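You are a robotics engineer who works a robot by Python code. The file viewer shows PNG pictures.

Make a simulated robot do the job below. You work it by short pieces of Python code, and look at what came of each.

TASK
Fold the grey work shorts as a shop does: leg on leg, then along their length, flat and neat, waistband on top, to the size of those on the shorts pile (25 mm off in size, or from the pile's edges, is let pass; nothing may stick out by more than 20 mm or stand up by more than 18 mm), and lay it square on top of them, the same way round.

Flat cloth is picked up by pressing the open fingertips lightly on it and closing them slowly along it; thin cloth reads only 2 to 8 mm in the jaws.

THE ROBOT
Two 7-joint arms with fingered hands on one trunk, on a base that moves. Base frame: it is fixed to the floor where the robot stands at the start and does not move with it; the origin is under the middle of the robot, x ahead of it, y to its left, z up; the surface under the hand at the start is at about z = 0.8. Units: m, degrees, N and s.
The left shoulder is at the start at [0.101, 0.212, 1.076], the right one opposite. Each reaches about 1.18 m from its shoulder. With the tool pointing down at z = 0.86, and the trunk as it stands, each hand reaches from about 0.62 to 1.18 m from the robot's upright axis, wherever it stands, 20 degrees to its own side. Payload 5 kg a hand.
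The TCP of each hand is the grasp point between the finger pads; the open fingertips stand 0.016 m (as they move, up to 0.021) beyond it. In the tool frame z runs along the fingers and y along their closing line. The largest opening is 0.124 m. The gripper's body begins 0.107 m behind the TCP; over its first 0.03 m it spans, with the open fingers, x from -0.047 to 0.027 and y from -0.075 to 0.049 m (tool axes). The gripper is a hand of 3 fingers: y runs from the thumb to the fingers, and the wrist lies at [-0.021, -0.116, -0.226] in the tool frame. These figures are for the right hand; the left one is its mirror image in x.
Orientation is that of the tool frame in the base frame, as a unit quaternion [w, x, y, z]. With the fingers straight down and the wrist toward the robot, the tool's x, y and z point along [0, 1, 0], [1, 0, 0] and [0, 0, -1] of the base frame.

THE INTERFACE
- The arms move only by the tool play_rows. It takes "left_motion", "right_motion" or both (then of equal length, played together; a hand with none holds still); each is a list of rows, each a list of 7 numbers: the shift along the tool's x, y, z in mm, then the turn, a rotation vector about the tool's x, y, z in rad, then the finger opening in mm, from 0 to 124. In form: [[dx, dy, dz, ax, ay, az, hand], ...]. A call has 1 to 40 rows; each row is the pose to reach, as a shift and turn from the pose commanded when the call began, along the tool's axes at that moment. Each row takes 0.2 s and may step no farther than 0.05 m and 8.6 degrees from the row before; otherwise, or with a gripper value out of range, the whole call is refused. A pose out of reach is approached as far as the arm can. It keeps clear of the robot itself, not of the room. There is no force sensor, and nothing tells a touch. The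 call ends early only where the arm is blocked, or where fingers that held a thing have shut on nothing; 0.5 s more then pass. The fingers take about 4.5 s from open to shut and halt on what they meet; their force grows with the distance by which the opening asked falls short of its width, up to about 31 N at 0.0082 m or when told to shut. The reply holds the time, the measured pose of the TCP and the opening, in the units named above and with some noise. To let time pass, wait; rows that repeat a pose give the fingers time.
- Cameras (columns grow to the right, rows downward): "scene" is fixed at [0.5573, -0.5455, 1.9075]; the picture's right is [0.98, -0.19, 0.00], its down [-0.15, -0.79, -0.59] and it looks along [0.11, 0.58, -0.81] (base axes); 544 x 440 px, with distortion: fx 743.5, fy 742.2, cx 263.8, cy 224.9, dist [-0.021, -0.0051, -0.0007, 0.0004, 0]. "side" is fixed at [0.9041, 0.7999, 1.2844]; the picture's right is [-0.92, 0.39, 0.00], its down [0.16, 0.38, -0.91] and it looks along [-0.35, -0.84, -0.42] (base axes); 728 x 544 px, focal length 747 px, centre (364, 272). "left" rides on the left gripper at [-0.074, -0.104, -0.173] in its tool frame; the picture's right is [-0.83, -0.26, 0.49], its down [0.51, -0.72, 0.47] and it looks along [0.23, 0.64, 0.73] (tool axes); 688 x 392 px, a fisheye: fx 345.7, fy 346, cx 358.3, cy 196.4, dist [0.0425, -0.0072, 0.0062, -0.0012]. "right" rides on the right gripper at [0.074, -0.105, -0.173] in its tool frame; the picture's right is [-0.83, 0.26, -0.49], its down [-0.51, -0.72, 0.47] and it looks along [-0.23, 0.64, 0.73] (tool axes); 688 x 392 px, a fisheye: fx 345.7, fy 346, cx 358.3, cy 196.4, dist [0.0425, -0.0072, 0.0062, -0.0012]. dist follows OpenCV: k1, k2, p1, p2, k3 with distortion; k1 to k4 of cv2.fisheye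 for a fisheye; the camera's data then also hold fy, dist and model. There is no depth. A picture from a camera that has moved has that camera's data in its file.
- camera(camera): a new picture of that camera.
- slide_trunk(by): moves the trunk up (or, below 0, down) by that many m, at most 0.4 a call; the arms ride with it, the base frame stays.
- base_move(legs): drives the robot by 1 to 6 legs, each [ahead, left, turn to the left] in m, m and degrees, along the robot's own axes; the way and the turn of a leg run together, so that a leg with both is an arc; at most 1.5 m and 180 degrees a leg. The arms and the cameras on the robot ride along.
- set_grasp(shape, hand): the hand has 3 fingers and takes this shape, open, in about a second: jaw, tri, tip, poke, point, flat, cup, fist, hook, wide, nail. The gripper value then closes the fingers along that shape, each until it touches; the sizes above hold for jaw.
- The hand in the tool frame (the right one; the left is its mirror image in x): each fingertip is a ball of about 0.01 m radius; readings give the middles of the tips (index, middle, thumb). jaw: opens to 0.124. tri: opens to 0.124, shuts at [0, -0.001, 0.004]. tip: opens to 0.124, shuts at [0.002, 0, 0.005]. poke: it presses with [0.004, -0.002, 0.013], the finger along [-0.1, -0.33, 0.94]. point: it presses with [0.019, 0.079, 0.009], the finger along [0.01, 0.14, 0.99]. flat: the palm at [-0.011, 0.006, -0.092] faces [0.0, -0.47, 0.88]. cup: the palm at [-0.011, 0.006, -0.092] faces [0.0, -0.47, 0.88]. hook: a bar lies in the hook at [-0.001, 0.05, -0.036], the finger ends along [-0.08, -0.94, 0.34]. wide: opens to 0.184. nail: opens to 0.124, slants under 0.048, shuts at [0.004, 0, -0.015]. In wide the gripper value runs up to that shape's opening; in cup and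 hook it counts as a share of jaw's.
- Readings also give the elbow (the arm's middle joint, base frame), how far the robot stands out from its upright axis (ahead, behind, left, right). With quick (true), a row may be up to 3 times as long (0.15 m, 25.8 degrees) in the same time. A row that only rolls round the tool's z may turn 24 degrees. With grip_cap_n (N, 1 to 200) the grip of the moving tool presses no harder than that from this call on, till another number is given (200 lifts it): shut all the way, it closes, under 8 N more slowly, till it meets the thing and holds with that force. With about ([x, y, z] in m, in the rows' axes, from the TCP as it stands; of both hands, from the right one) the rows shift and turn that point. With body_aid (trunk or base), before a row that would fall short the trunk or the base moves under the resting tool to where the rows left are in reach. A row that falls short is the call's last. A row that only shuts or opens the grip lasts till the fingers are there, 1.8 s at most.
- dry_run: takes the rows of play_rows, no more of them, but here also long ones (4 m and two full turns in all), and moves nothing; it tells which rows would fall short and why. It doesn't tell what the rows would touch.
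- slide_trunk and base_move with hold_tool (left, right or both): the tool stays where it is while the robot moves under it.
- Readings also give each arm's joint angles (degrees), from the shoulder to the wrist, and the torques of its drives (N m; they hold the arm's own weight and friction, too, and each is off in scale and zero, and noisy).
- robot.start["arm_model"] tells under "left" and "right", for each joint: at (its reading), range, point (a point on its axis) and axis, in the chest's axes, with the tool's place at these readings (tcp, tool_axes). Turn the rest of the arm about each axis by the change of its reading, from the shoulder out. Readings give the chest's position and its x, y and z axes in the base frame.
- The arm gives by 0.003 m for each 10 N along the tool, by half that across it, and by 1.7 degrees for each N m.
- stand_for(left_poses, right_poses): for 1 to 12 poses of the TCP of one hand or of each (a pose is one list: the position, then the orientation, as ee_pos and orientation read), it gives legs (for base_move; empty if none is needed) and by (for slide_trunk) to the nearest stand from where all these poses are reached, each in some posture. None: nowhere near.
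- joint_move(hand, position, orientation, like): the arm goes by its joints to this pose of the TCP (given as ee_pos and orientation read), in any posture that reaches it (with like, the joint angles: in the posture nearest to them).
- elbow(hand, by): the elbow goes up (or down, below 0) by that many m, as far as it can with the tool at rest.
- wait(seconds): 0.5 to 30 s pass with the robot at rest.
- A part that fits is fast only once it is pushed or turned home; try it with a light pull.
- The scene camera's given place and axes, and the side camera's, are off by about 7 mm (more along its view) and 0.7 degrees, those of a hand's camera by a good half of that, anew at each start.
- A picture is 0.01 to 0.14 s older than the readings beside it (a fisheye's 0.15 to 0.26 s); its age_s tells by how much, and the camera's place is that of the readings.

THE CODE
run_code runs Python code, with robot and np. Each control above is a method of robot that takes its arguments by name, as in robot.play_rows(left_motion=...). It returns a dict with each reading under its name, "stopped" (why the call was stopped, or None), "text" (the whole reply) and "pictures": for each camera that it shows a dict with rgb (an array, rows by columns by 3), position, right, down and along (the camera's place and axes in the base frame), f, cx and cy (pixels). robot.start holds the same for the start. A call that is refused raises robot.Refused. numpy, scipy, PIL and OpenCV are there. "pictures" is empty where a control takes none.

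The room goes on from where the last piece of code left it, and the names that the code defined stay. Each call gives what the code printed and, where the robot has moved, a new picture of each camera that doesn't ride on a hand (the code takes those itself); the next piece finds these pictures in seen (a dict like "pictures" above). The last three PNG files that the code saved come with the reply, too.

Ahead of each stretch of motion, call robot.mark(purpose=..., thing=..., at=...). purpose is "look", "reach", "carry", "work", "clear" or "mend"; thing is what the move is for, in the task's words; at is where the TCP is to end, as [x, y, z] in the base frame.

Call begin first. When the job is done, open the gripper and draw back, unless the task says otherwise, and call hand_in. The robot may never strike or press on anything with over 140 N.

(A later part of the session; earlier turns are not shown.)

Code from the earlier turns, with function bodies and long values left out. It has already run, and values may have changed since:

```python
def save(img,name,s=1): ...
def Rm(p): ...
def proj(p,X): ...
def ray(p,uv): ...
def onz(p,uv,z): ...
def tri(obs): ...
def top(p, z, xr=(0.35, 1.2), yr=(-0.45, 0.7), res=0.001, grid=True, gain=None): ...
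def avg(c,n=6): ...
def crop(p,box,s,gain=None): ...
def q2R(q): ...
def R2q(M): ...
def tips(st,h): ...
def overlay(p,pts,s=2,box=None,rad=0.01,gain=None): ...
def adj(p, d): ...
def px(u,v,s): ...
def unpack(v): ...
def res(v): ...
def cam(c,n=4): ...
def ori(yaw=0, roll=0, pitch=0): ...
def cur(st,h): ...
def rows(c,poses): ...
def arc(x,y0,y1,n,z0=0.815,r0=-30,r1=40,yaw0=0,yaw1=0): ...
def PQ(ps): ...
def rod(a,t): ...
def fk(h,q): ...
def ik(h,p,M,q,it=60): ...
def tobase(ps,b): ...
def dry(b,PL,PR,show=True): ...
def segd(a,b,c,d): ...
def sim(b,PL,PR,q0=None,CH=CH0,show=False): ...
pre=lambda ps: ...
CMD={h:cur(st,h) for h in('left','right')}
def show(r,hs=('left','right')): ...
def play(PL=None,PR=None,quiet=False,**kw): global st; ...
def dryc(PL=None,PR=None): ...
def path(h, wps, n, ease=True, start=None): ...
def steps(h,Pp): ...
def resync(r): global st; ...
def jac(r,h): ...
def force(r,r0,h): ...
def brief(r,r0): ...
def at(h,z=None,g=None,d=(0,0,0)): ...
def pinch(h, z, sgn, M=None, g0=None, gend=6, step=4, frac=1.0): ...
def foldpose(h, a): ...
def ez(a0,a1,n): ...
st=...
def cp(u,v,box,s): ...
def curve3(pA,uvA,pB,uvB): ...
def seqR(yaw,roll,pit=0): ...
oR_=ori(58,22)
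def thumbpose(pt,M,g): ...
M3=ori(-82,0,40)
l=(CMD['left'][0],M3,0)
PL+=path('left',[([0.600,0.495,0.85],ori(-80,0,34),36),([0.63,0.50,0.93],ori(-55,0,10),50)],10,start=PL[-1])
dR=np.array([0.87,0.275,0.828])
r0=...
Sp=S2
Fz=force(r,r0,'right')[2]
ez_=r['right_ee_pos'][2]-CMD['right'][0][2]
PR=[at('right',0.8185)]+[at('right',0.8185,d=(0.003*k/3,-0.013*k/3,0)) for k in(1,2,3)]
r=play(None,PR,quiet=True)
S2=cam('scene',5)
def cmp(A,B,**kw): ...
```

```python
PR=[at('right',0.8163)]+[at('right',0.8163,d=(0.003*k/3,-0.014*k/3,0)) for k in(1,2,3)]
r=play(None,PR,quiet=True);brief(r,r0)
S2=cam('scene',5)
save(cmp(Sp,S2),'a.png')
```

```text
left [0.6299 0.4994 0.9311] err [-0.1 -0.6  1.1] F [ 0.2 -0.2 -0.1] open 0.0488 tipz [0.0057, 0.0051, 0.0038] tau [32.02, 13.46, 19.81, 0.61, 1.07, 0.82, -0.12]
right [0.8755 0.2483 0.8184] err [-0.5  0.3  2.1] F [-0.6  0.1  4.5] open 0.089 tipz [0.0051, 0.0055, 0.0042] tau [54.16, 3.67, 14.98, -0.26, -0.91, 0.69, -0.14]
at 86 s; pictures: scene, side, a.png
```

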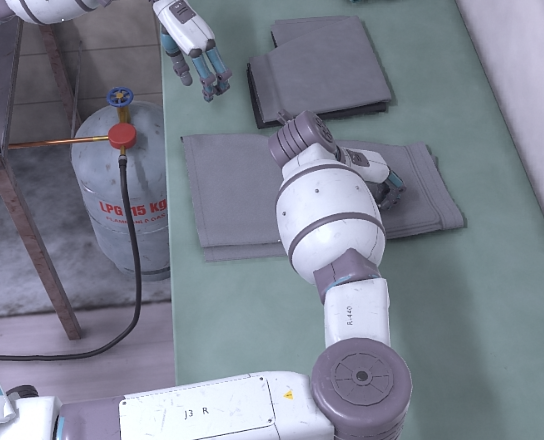

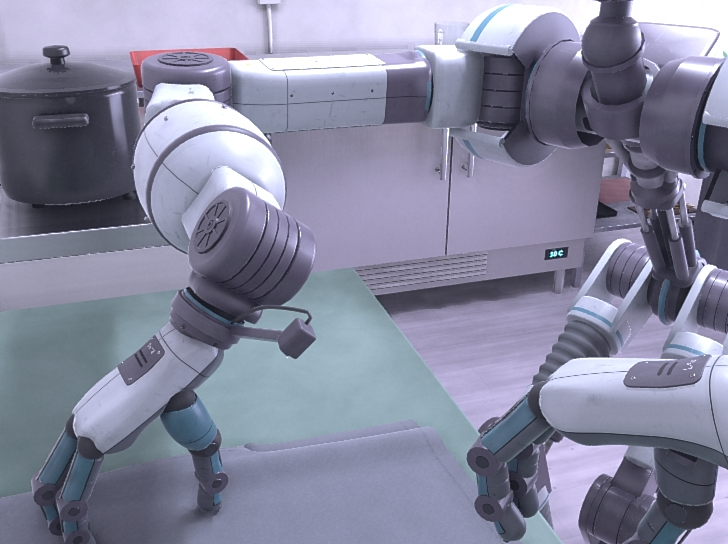

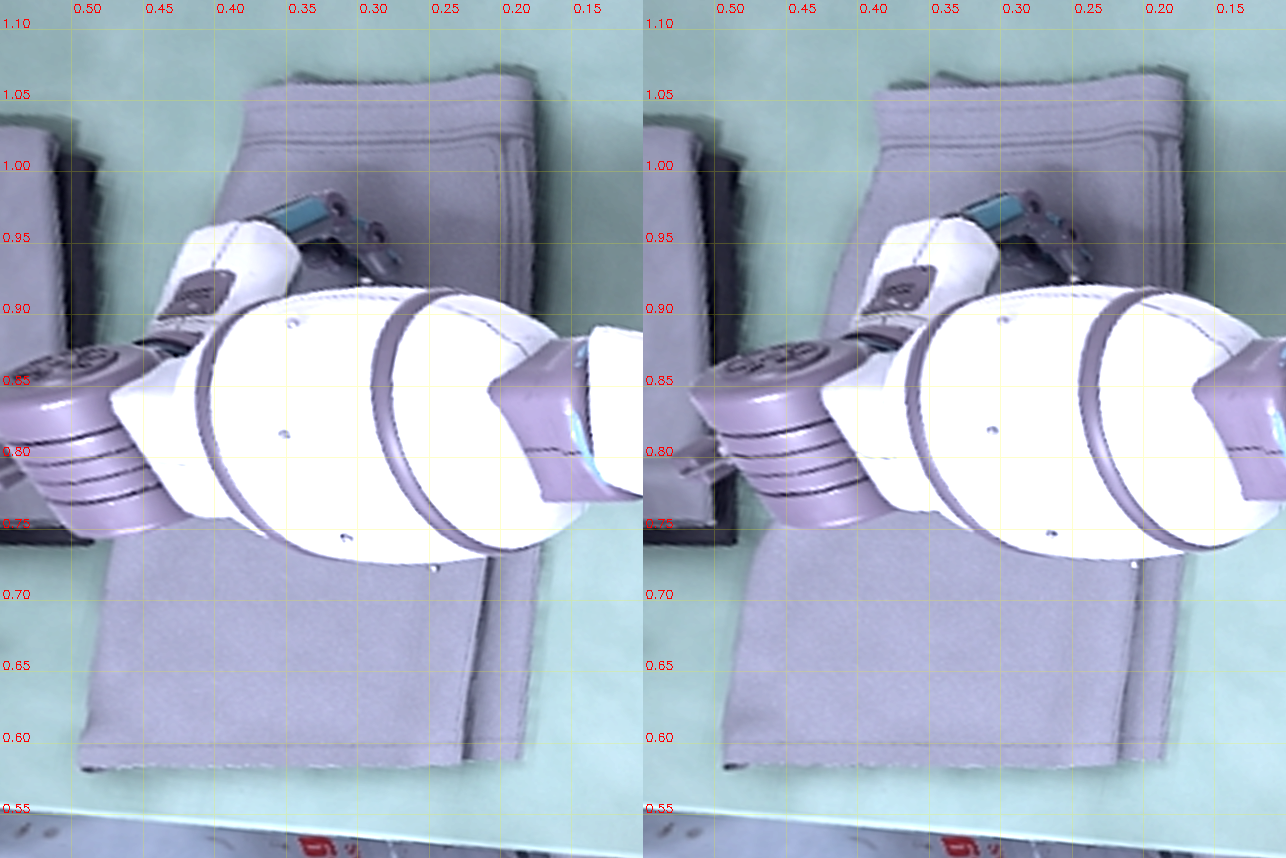

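```python
L2=cam('left',6);D2=cam('side',6);R2=cam('right',6)
kw=dict(xr=(0.55,0.85),yr=(0.14,0.28),res=0.00033)
save(np.hstack([top(S2,0.806,gain=(60,2.3),**kw),top(D2,0.806,gain=(100,3),**kw),top(L2,0.806,gain=(50,2.3),**kw)]),'a.png')
save(np.vstack([L2['rgb'],R2['rgb']]),'b.png',1.7)
print(st['right_fingertips'])
```

```text
[[0.0093, 0.054, 0.0051], [-0.0156, 0.0541, 0.0055], [0.0006, -0.056, 0.0042]]
at 86 s; pictures: a.png, b.png
```

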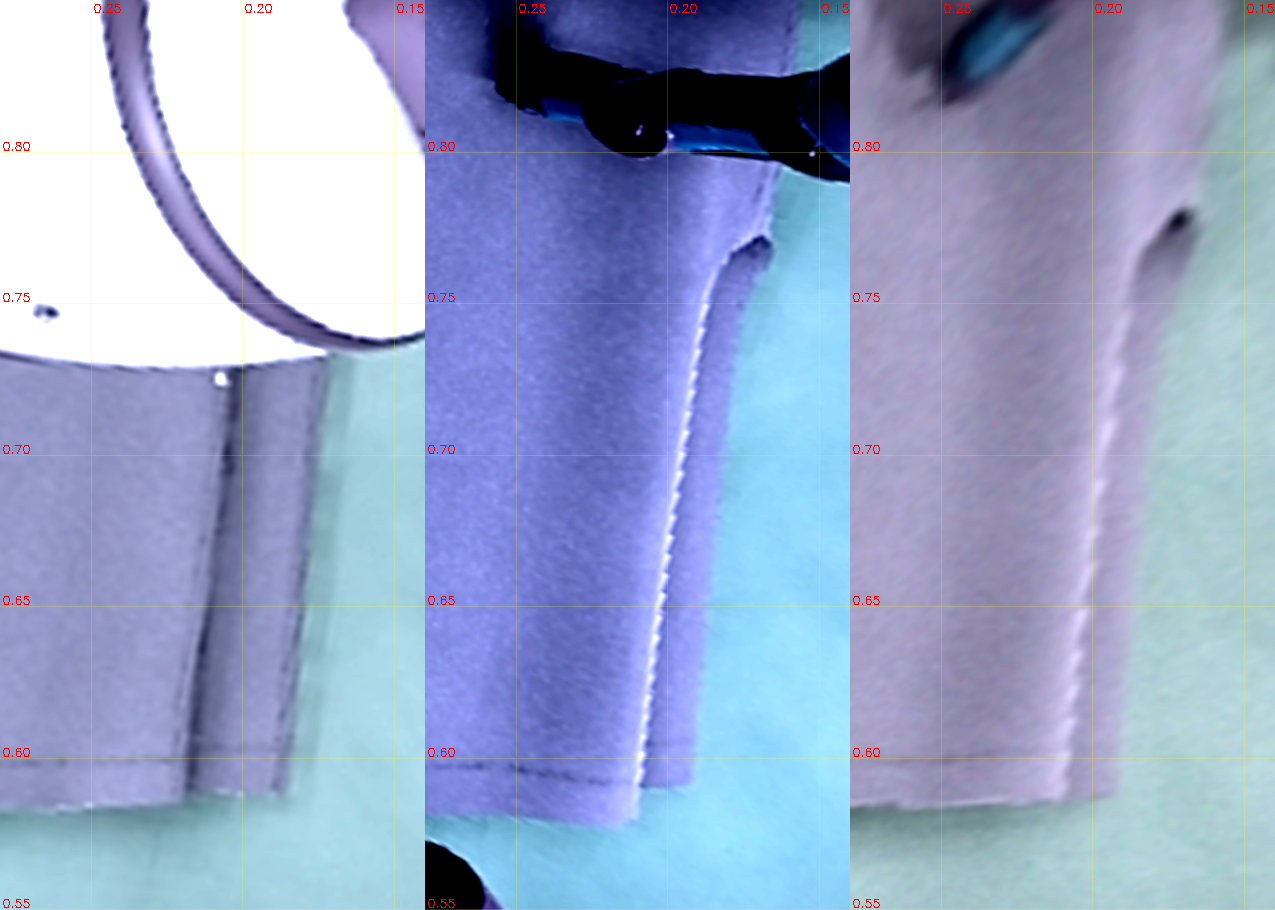

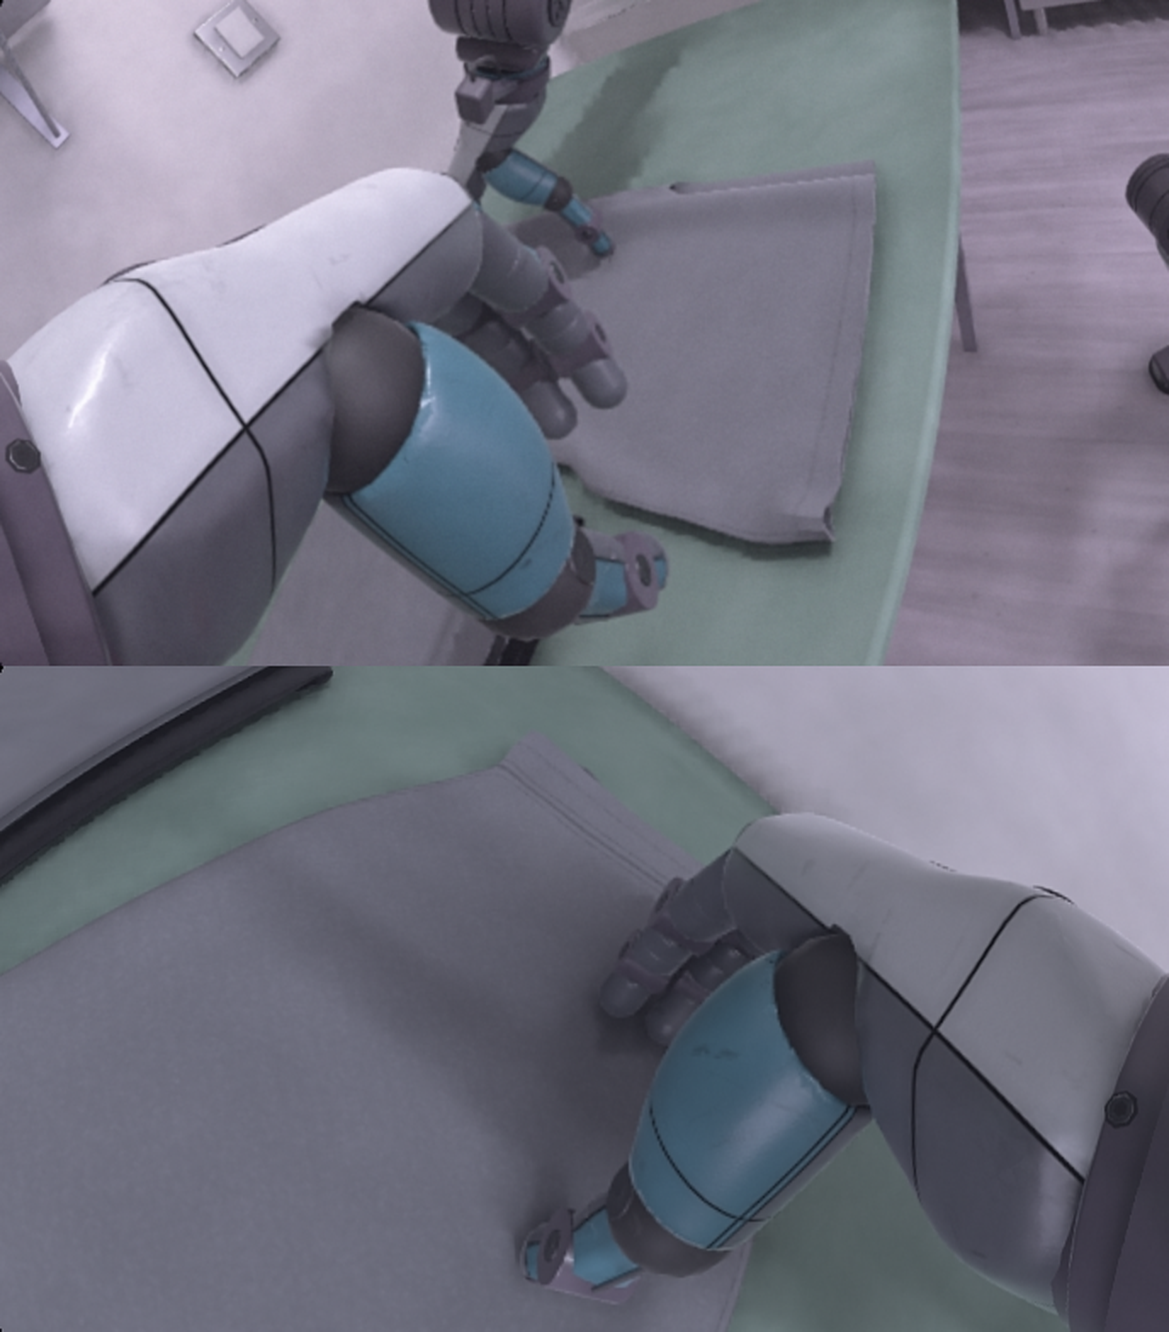

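```python
Md=ori(-13,12,1.8)
th=np.array([0.645,0.2135,0.8115])
p_d=th-Md@[0,-0.0455,0.004];print(p_d,p_d+Md@[0.009,0.045,0.005],p_d+Md@[-0.016,0.045,0.0055])
PR=path('right',[(CMD['right'][0]+[-0.015,0,0.022],ori(2,2,1),86),(p_d+[0.015,0.003,0.025],Md,70),(p_d+[0,0,0.006],Md,70),(p_d,Md,70)],14)
PR+=[PR[-1]]
PR+=[(p_d+np.array([0.002,-0.03,0])*k/6,Md,70) for k in range(1,7)]
print(steps('right',PR))
if dryc(None,PR):
    Sp=S2
    r=play(None,PR);print(force(r,r0,'right'))
    S2=cam('scene',5);L2=cam('left',6);D2=cam('side',6);R2=cam('right',6)
    save(cmp(Sp,S2),'a.png');save(np.vstack([L2['rgb'],R2['rgb']]),'b.png',1.7)
    save(np.hstack([top(S2,0.806,gain=(60,2.3),**kw),top(D2,0.806,gain=(100,3),**kw),top(L2,0.806,gain=(50,2.3),**kw)]),'c.png')
```

```text
[0.68944337 0.2043975  0.81680862] [0.73523411 0.202096   0.81143168] [0.72972515 0.17816429 0.81614064]
(np.float64(0.024), np.float64(2.3))
dry: every row is in reach
t 91.0 stopped None base [0.0759, -0.0513, 22.1] chest [0.1546, -0.0169, 1.0885]
left [0.6302 0.4993 0.931 ] err mm [ 0.2 -0.7  1. ] deg [-0.2 -0.2 -0.1] open 0.0488 elbow [0.1331, 0.6599, 1.014]
   tips [[-0.0093, 0.0338, 0.0057], [0.0157, 0.0345, 0.0051], [0.0001, -0.0365, 0.0038]] q [105.1, 65.7, -55.2, 98.9, 117.7, -73.1, -47.6] tau [32.44, 12.51, 19.85, 0.54, 1.09, 0.8, -0.11]
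right [0.6909 0.1744 0.8178] err mm [-0.5  0.   1. ] deg [ 0.2  0.1 -0.3] open 0.0702 elbow [0.7052, -0.1598, 1.214]
   tips [[0.0088, 0.044, 0.0057], [-0.0158, 0.0452, 0.0053], [-0.0012, -0.0457, 0.0046]] q [145.8, 19.2, -114.9, 116.5, -105.2, 98.4, -54.1] tau [49.01, 3.57, 13.16, -1.76, -0.81, 1.21, 0.11]
[-4.83803116  3.78338947 11.02667771]
at 91 s; pictures: scene, side, a.png, b.png, c.png
```

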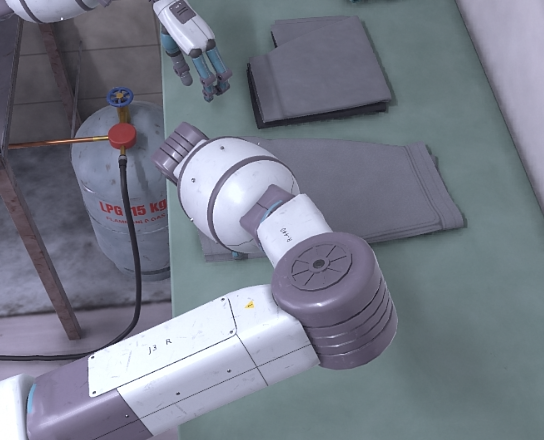

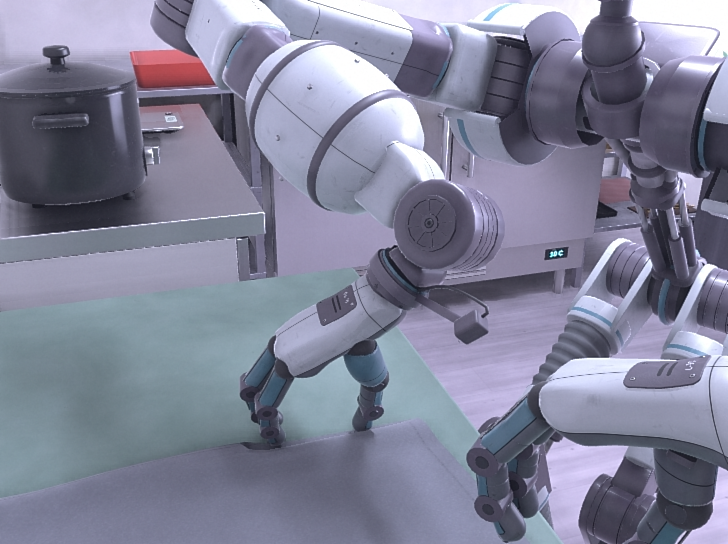

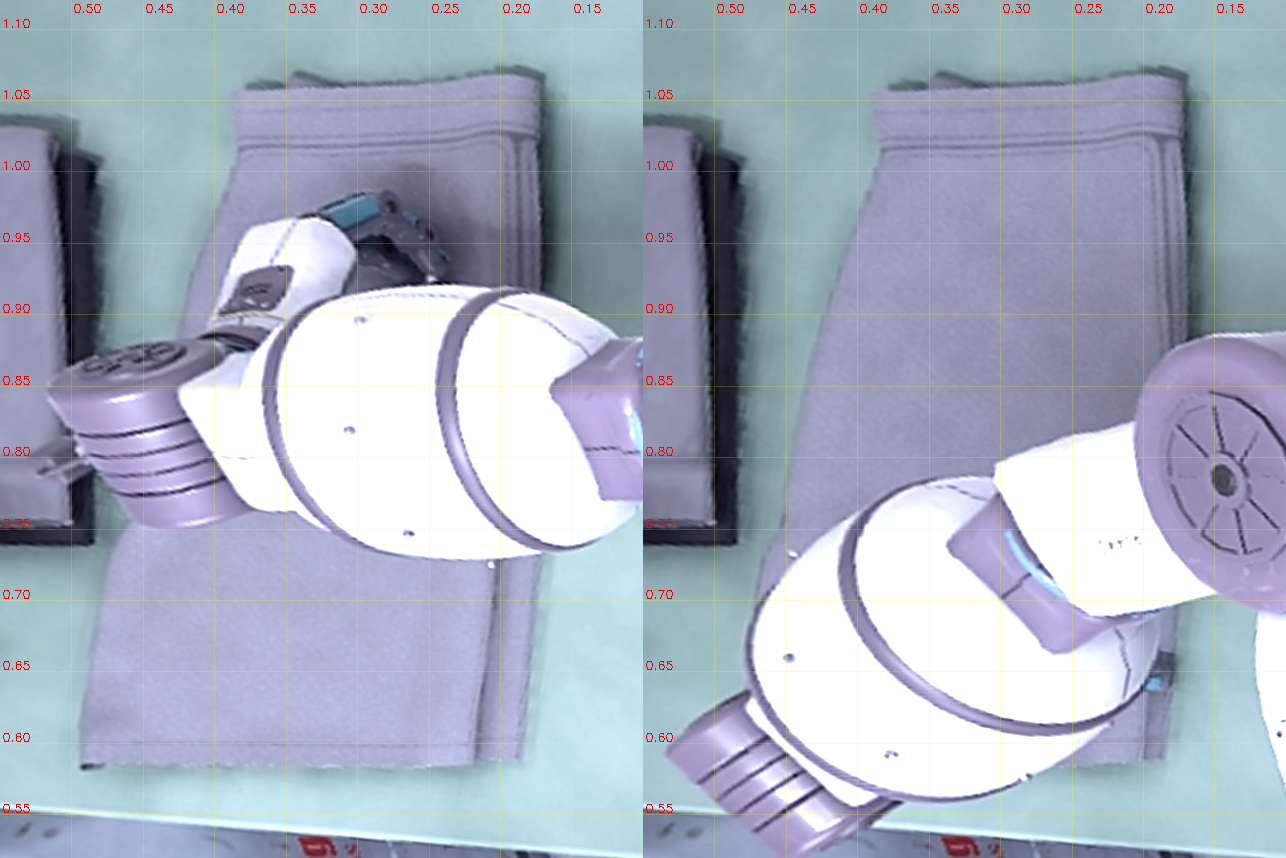

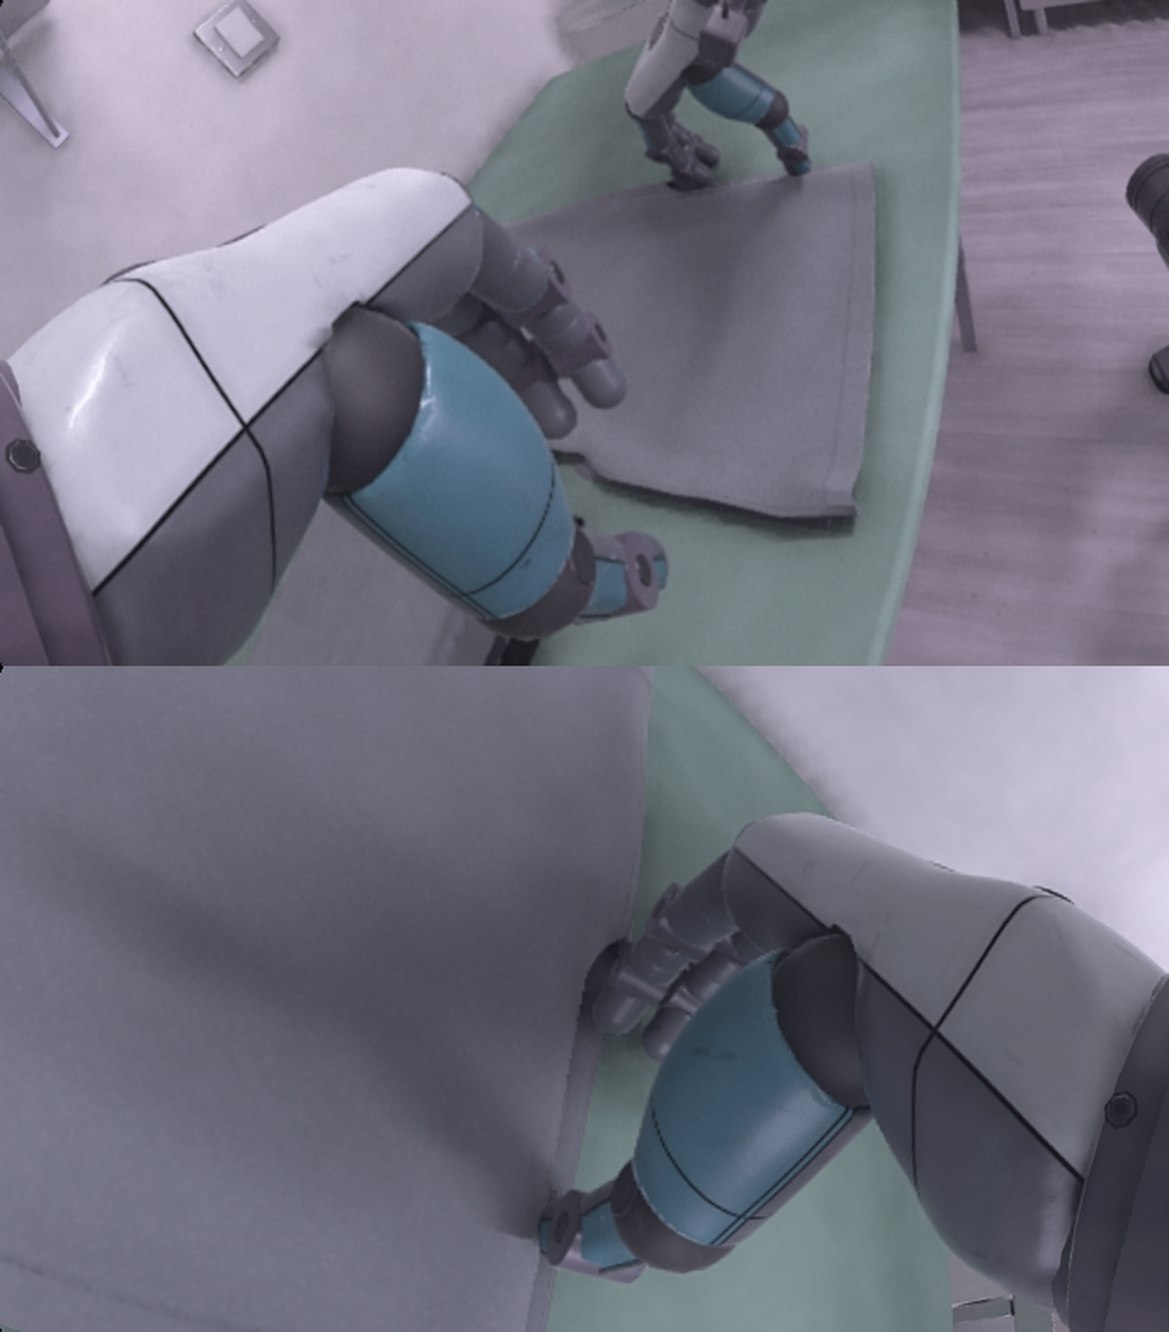

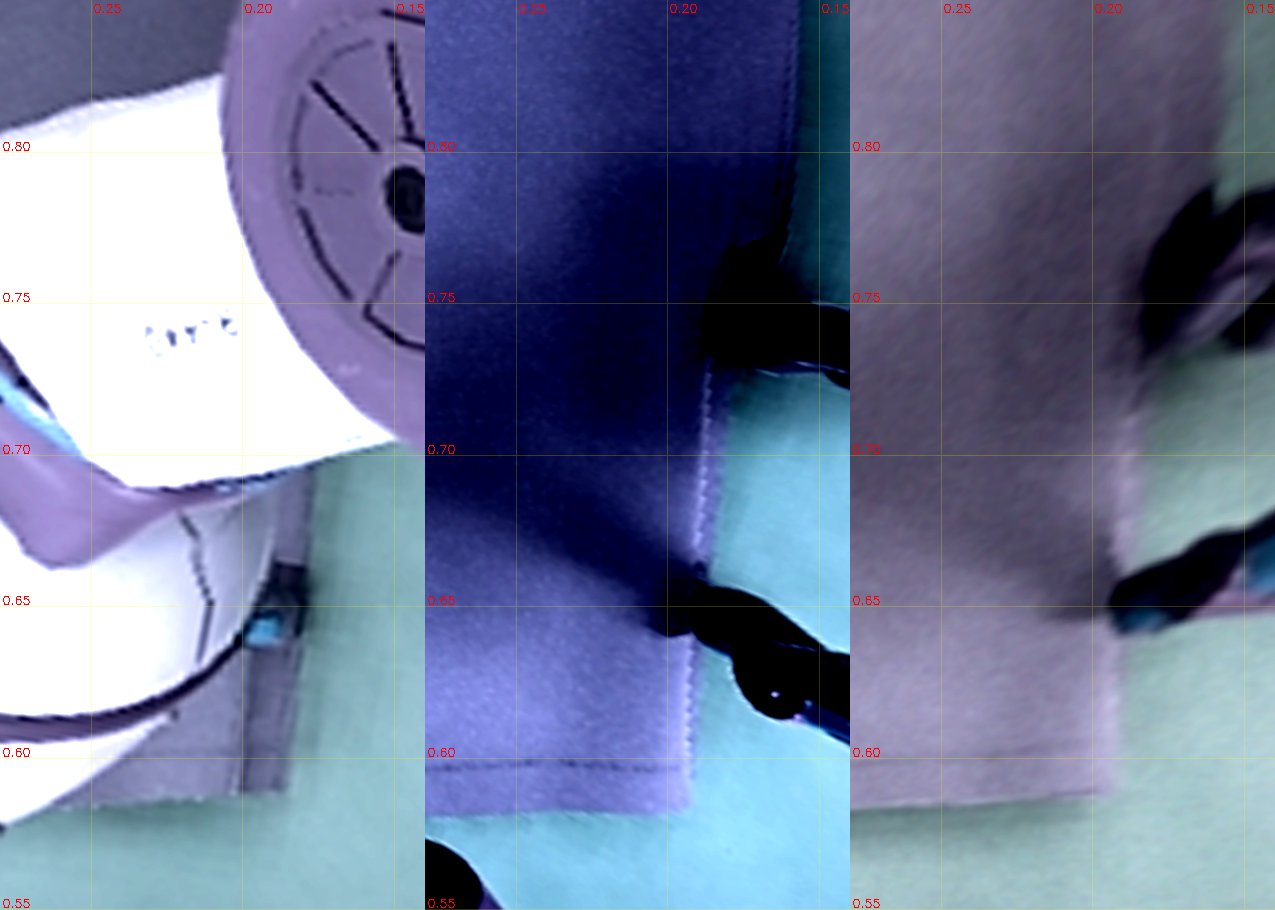

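```python
save(crop(L2,(310,250,530,330),6,(30,2.2)),'a.png')
save(crop(S2,(230,120,450,175),6,(50,2.2)),'b.png')
save(crop(R2,(0,0,420,200),3.3,(30,2.2)),'c.png')
```

```text
at 91 s; pictures: a.png, b.png, c.png
```

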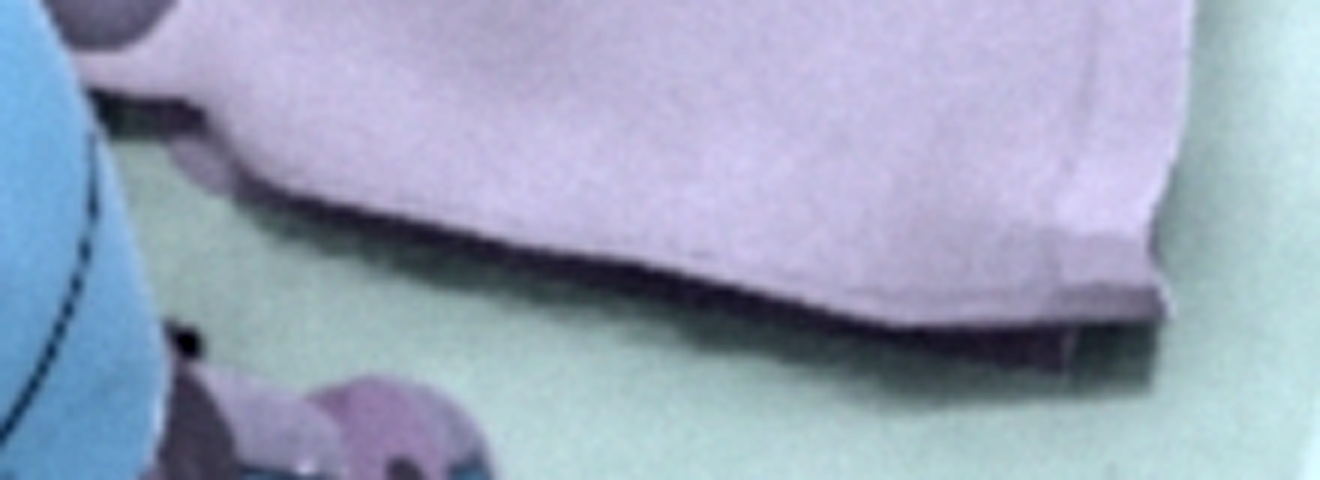

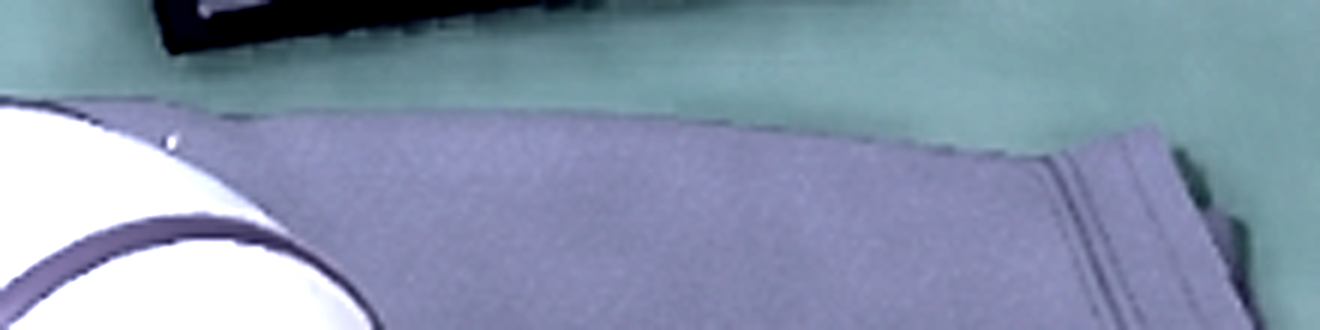

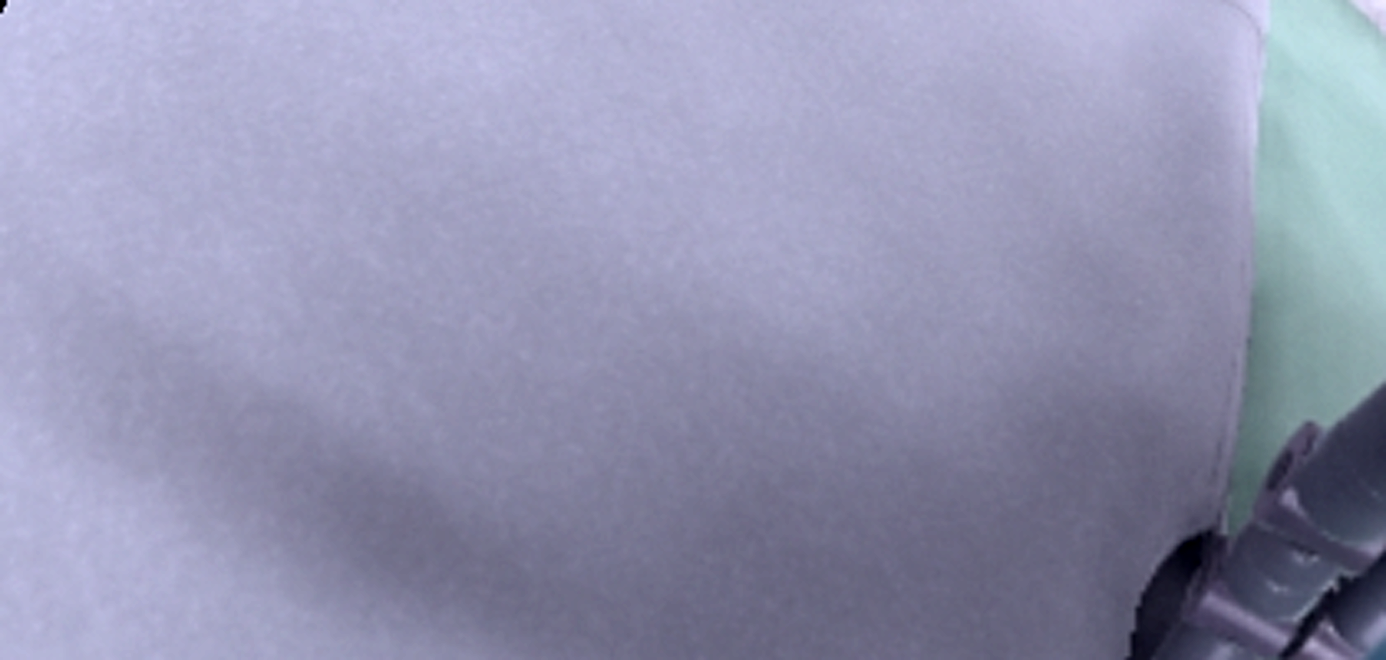

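```python
Mp=ori(-10,0,8)
pin=thumbpose([0.632,0.214,0.8135],Mp,50)
gR=np.array([1.03,0.372,0.865])
PR=path('right',[(CMD['right'][0]+[0.01,0,0.04],ori(-8,12,1),66),([0.90,0.27,0.905],ori(30,18),55),(gR,oR_,50)],20)
PL=[at('left')]*5+path('left',[([0.645,0.33,0.915],ori(-28,0,9),50),(pin[0]+[0,0.004,0.022],Mp,50)],15)
print(steps('left',PL),steps('right',PR))
print(sim((0.076,-0.051,22.1),PL[::2],PR[::2]))
if dryc(PL,PR):
    robot.mark(purpose='mend',thing="grey work shorts: swing the top leg's waistband corner back onto the lower one",at=[1.04,0.345,0.822])
    r=play(PL,PR);r0=st
    S2=cam('scene',5);L2=cam('left',6);D2=cam('side',6);R2=cam('right',6)
    save(np.vstack([L2['rgb'],R2['rgb']]),'b.png',1.7);save(crop(R2,(150,120,450,392),4,(30,2.2)),'a.png');save(S2['rgb'],'c.png',2.5)
```

```text
(np.float64(0.026), np.float64(4.4)) (np.float64(0.035), np.float64(5.0))
Lerr 0.000 Lmarg 12 Rerr 0.000 Rmarg 10 dist 0.11
dry: every row is in reach
t 95.4 stopped None base [0.0759, -0.0513, 22.1] chest [0.155, -0.0167, 1.0876]
left [0.6656 0.2115 0.8443] err mm [-0.6 -0.5  0.9] deg [-0.   0.1  0.1] open 0.0488 elbow [0.2759, 0.6109, 0.9529]
   tips [[-0.0093, 0.0338, 0.0057], [0.0157, 0.0345, 0.0051], [0.0001, -0.0365, 0.0038]] q [104.3, 46.7, -68.6, 131.9, 47.6, -73.7, 50.5] tau [32.98, 7.59, 17.5, 1.39, -1.05, 1.05, -0.21]
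right [1.0307 0.3718 0.8661] err mm [ 0.7 -0.2  1.1] deg [ 0.2 -0.  -0.3] open 0.0504 elbow [0.7061, -0.079, 1.142]
   tips [[0.0083, 0.0351, 0.0045], [-0.0155, 0.035, 0.0054], [0.0007, -0.0364, 0.0039]] q [136.0, 10.3, -108.6, 57.5, -103.9, 48.5, -164.7] tau [66.35, 4.09, 14.58, -3.69, -0.34, -0.17, -0.04]
at 95 s; pictures: scene, side, b.png, a.png, c.png
```

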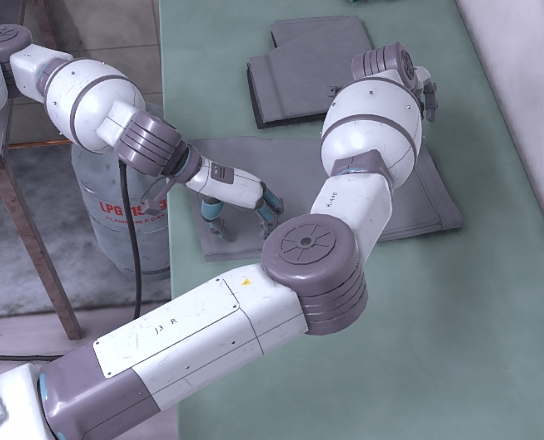

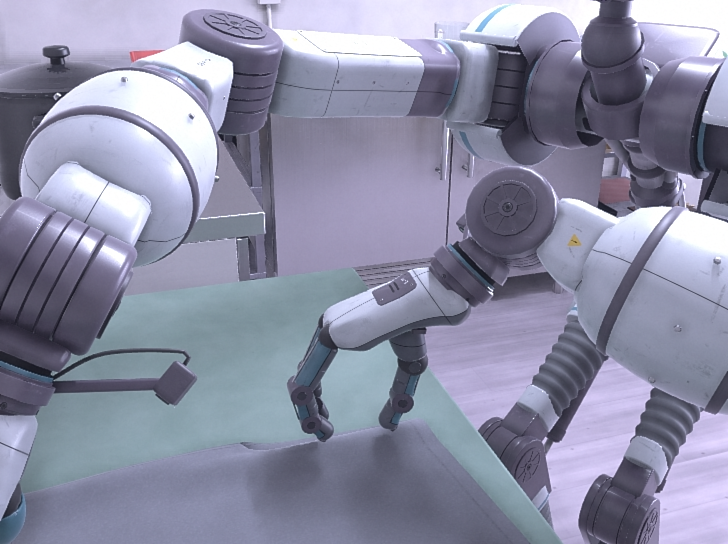

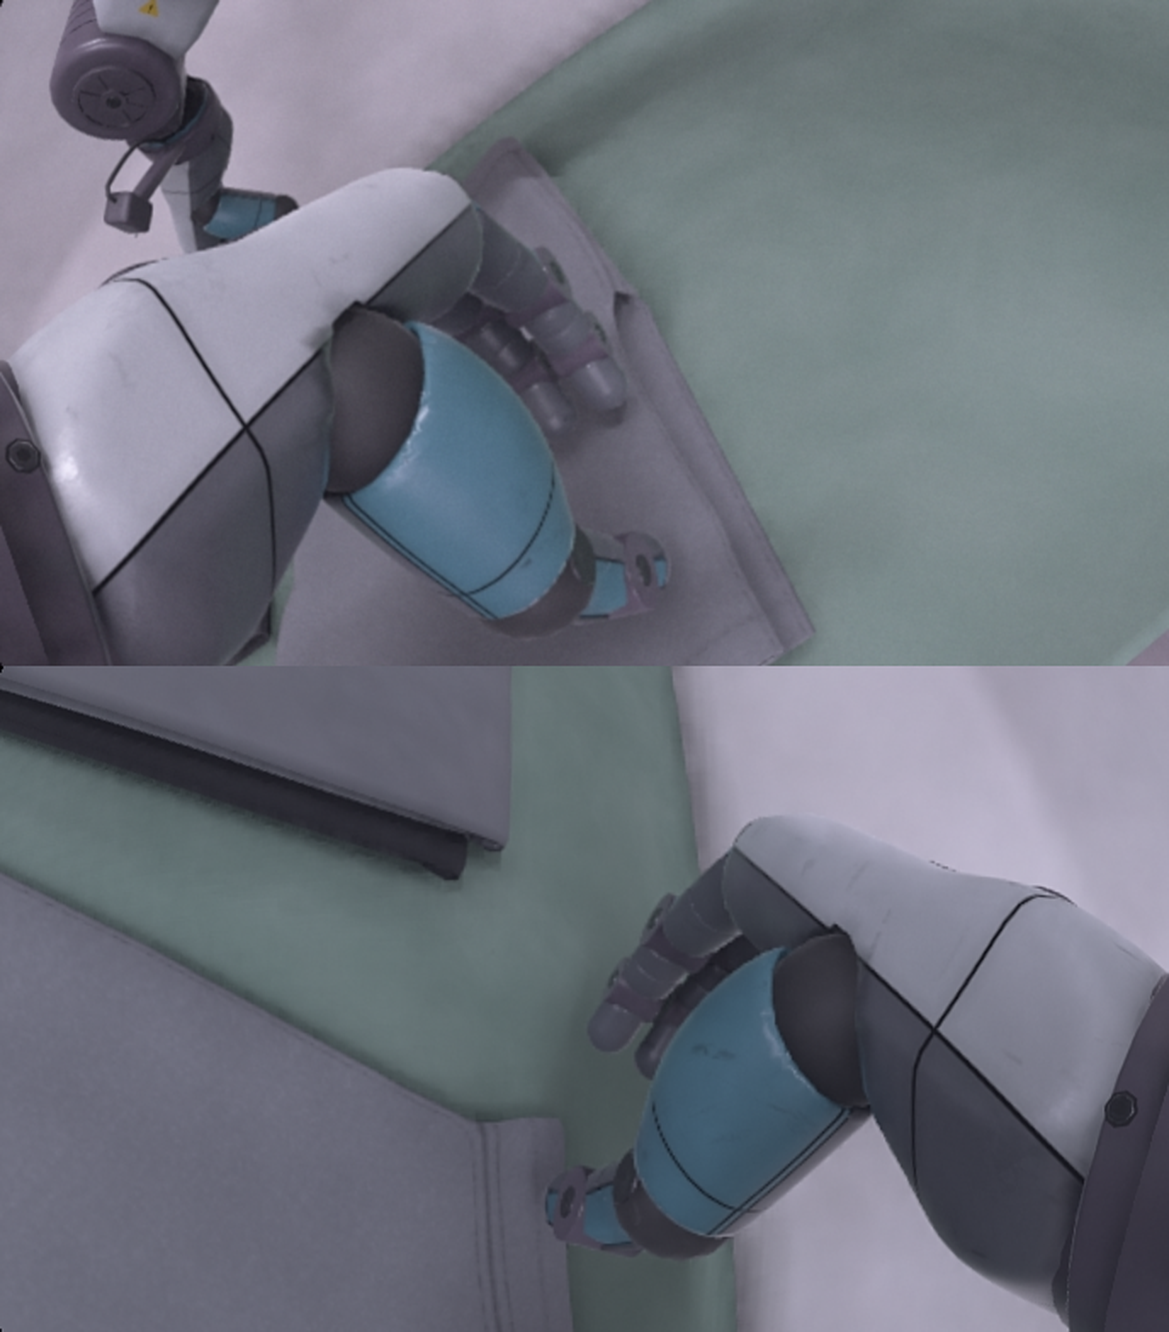

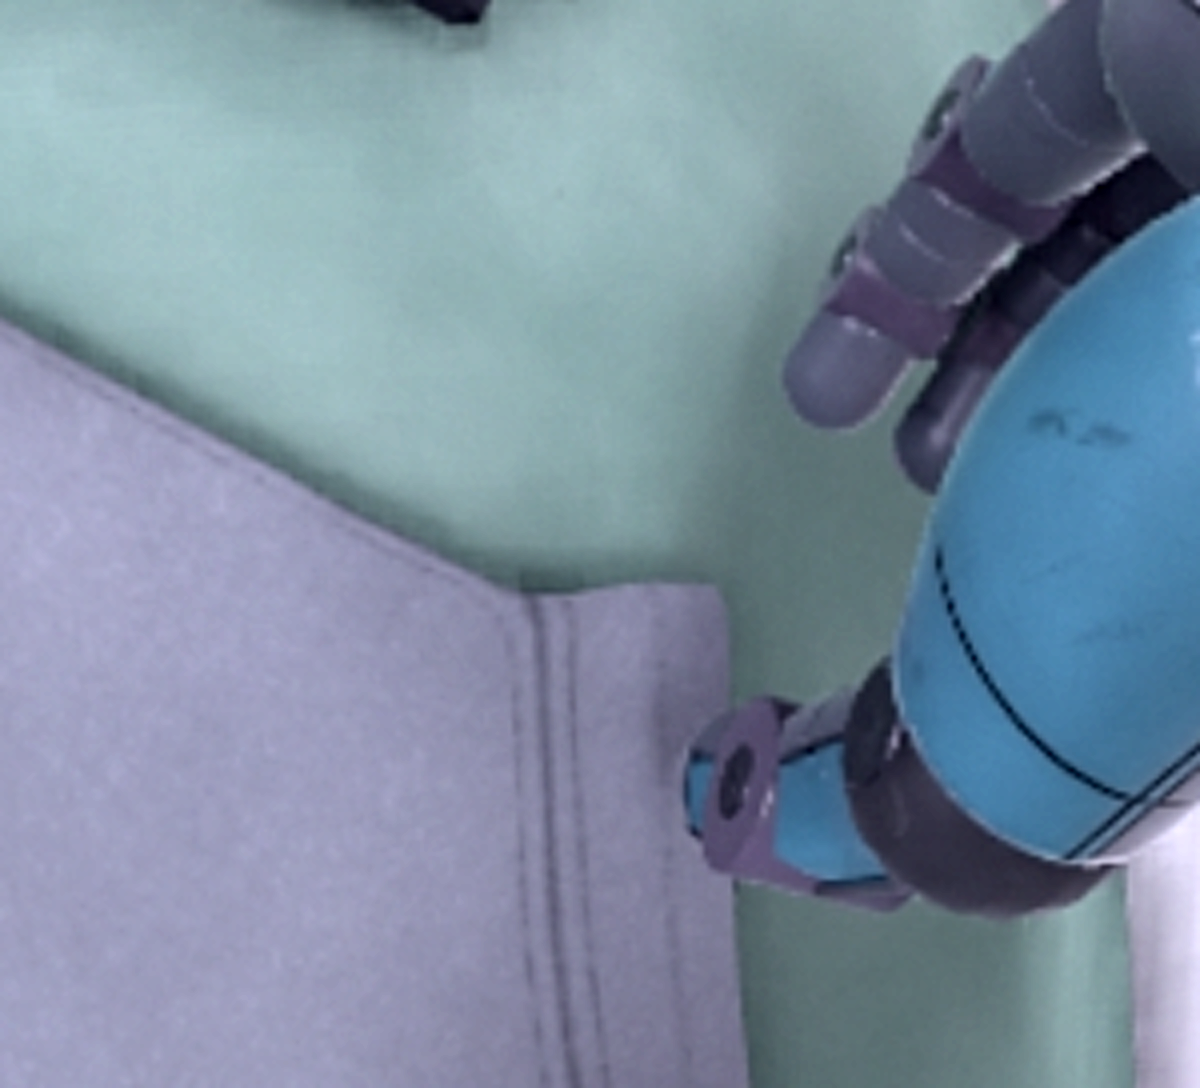

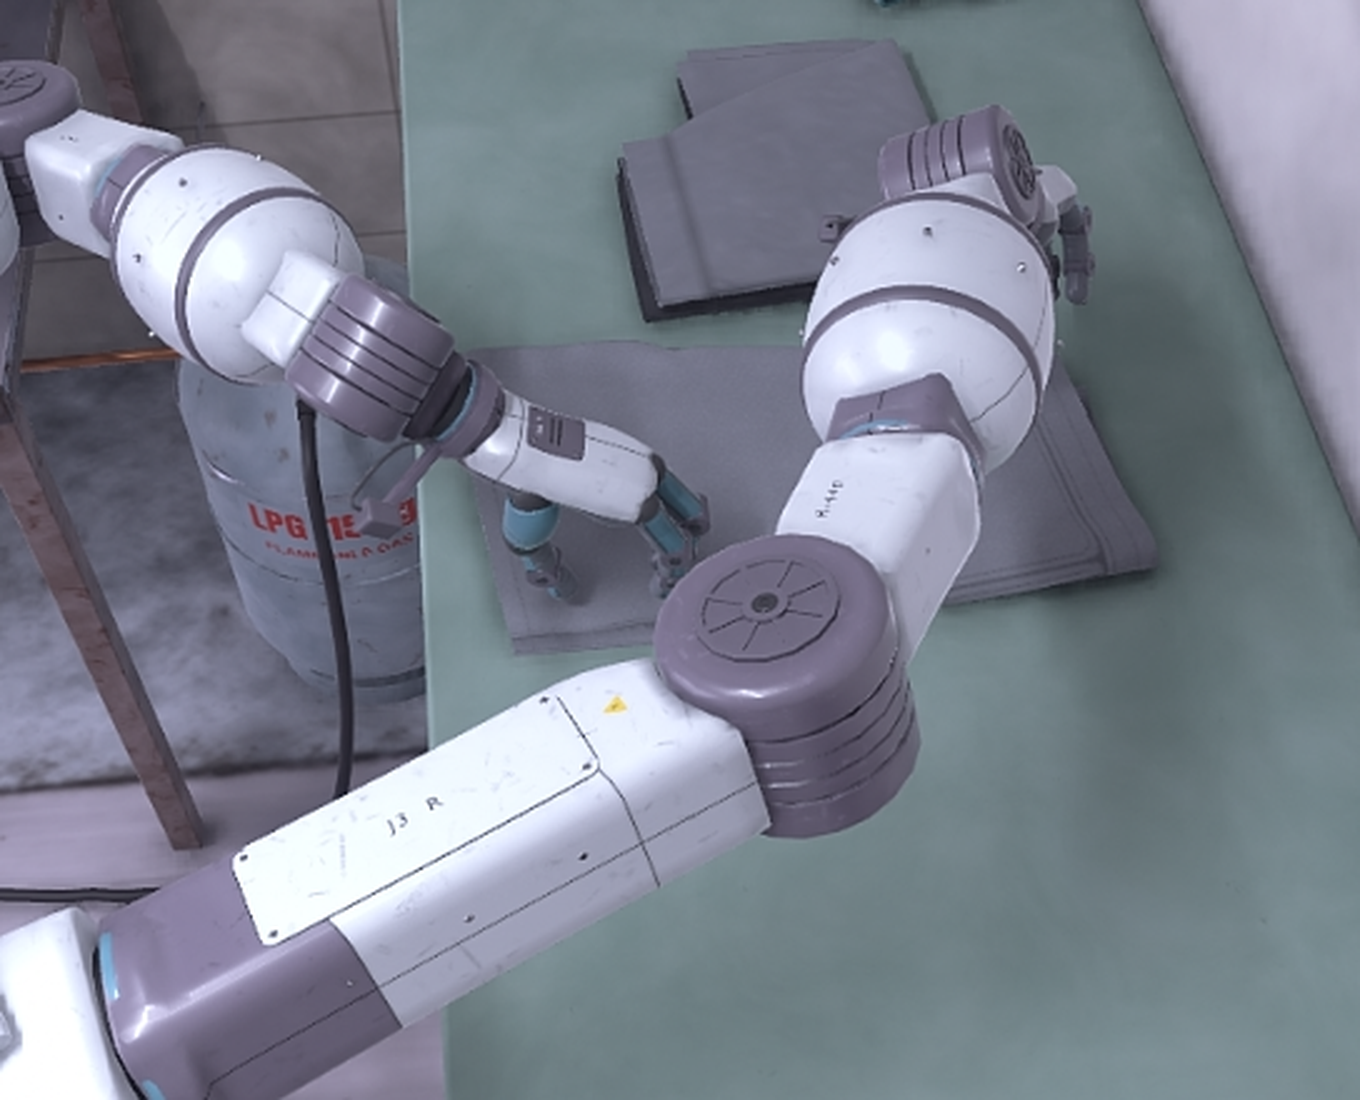

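```python
bR3=(150,120)
print('corner',tri([(R2,cp(722,590,bR3,4)),(S2,cp(1157,125,(230,120),6))]))
print('low',tri([(R2,cp(535,597,bR3,4)),(S2,cp(1050,158,(230,120),6))]))
save(cmp(Sp,S2),'a.png')
save(np.hstack([top(R2,0.81,xr=(0.9,1.12),yr=(0.25,0.45),res=0.0003,gain=(30,2)),top(L2,0.806,xr=(0.57,0.79),yr=(0.12,0.32),res=0.0003,gain=(30,2))]),'b.png')
```

```text
corner (array([1.04783836, 0.37409588, 0.8258413 ]), [array([-0.5,  0.3]), array([ 0.1, -0.1])])
low (array([1.01226663, 0.37362341, 0.81722898]), [array([ 0.1, -0. ]), array([-0. ,  0.1])])
at 95 s; pictures: a.png, b.png
```

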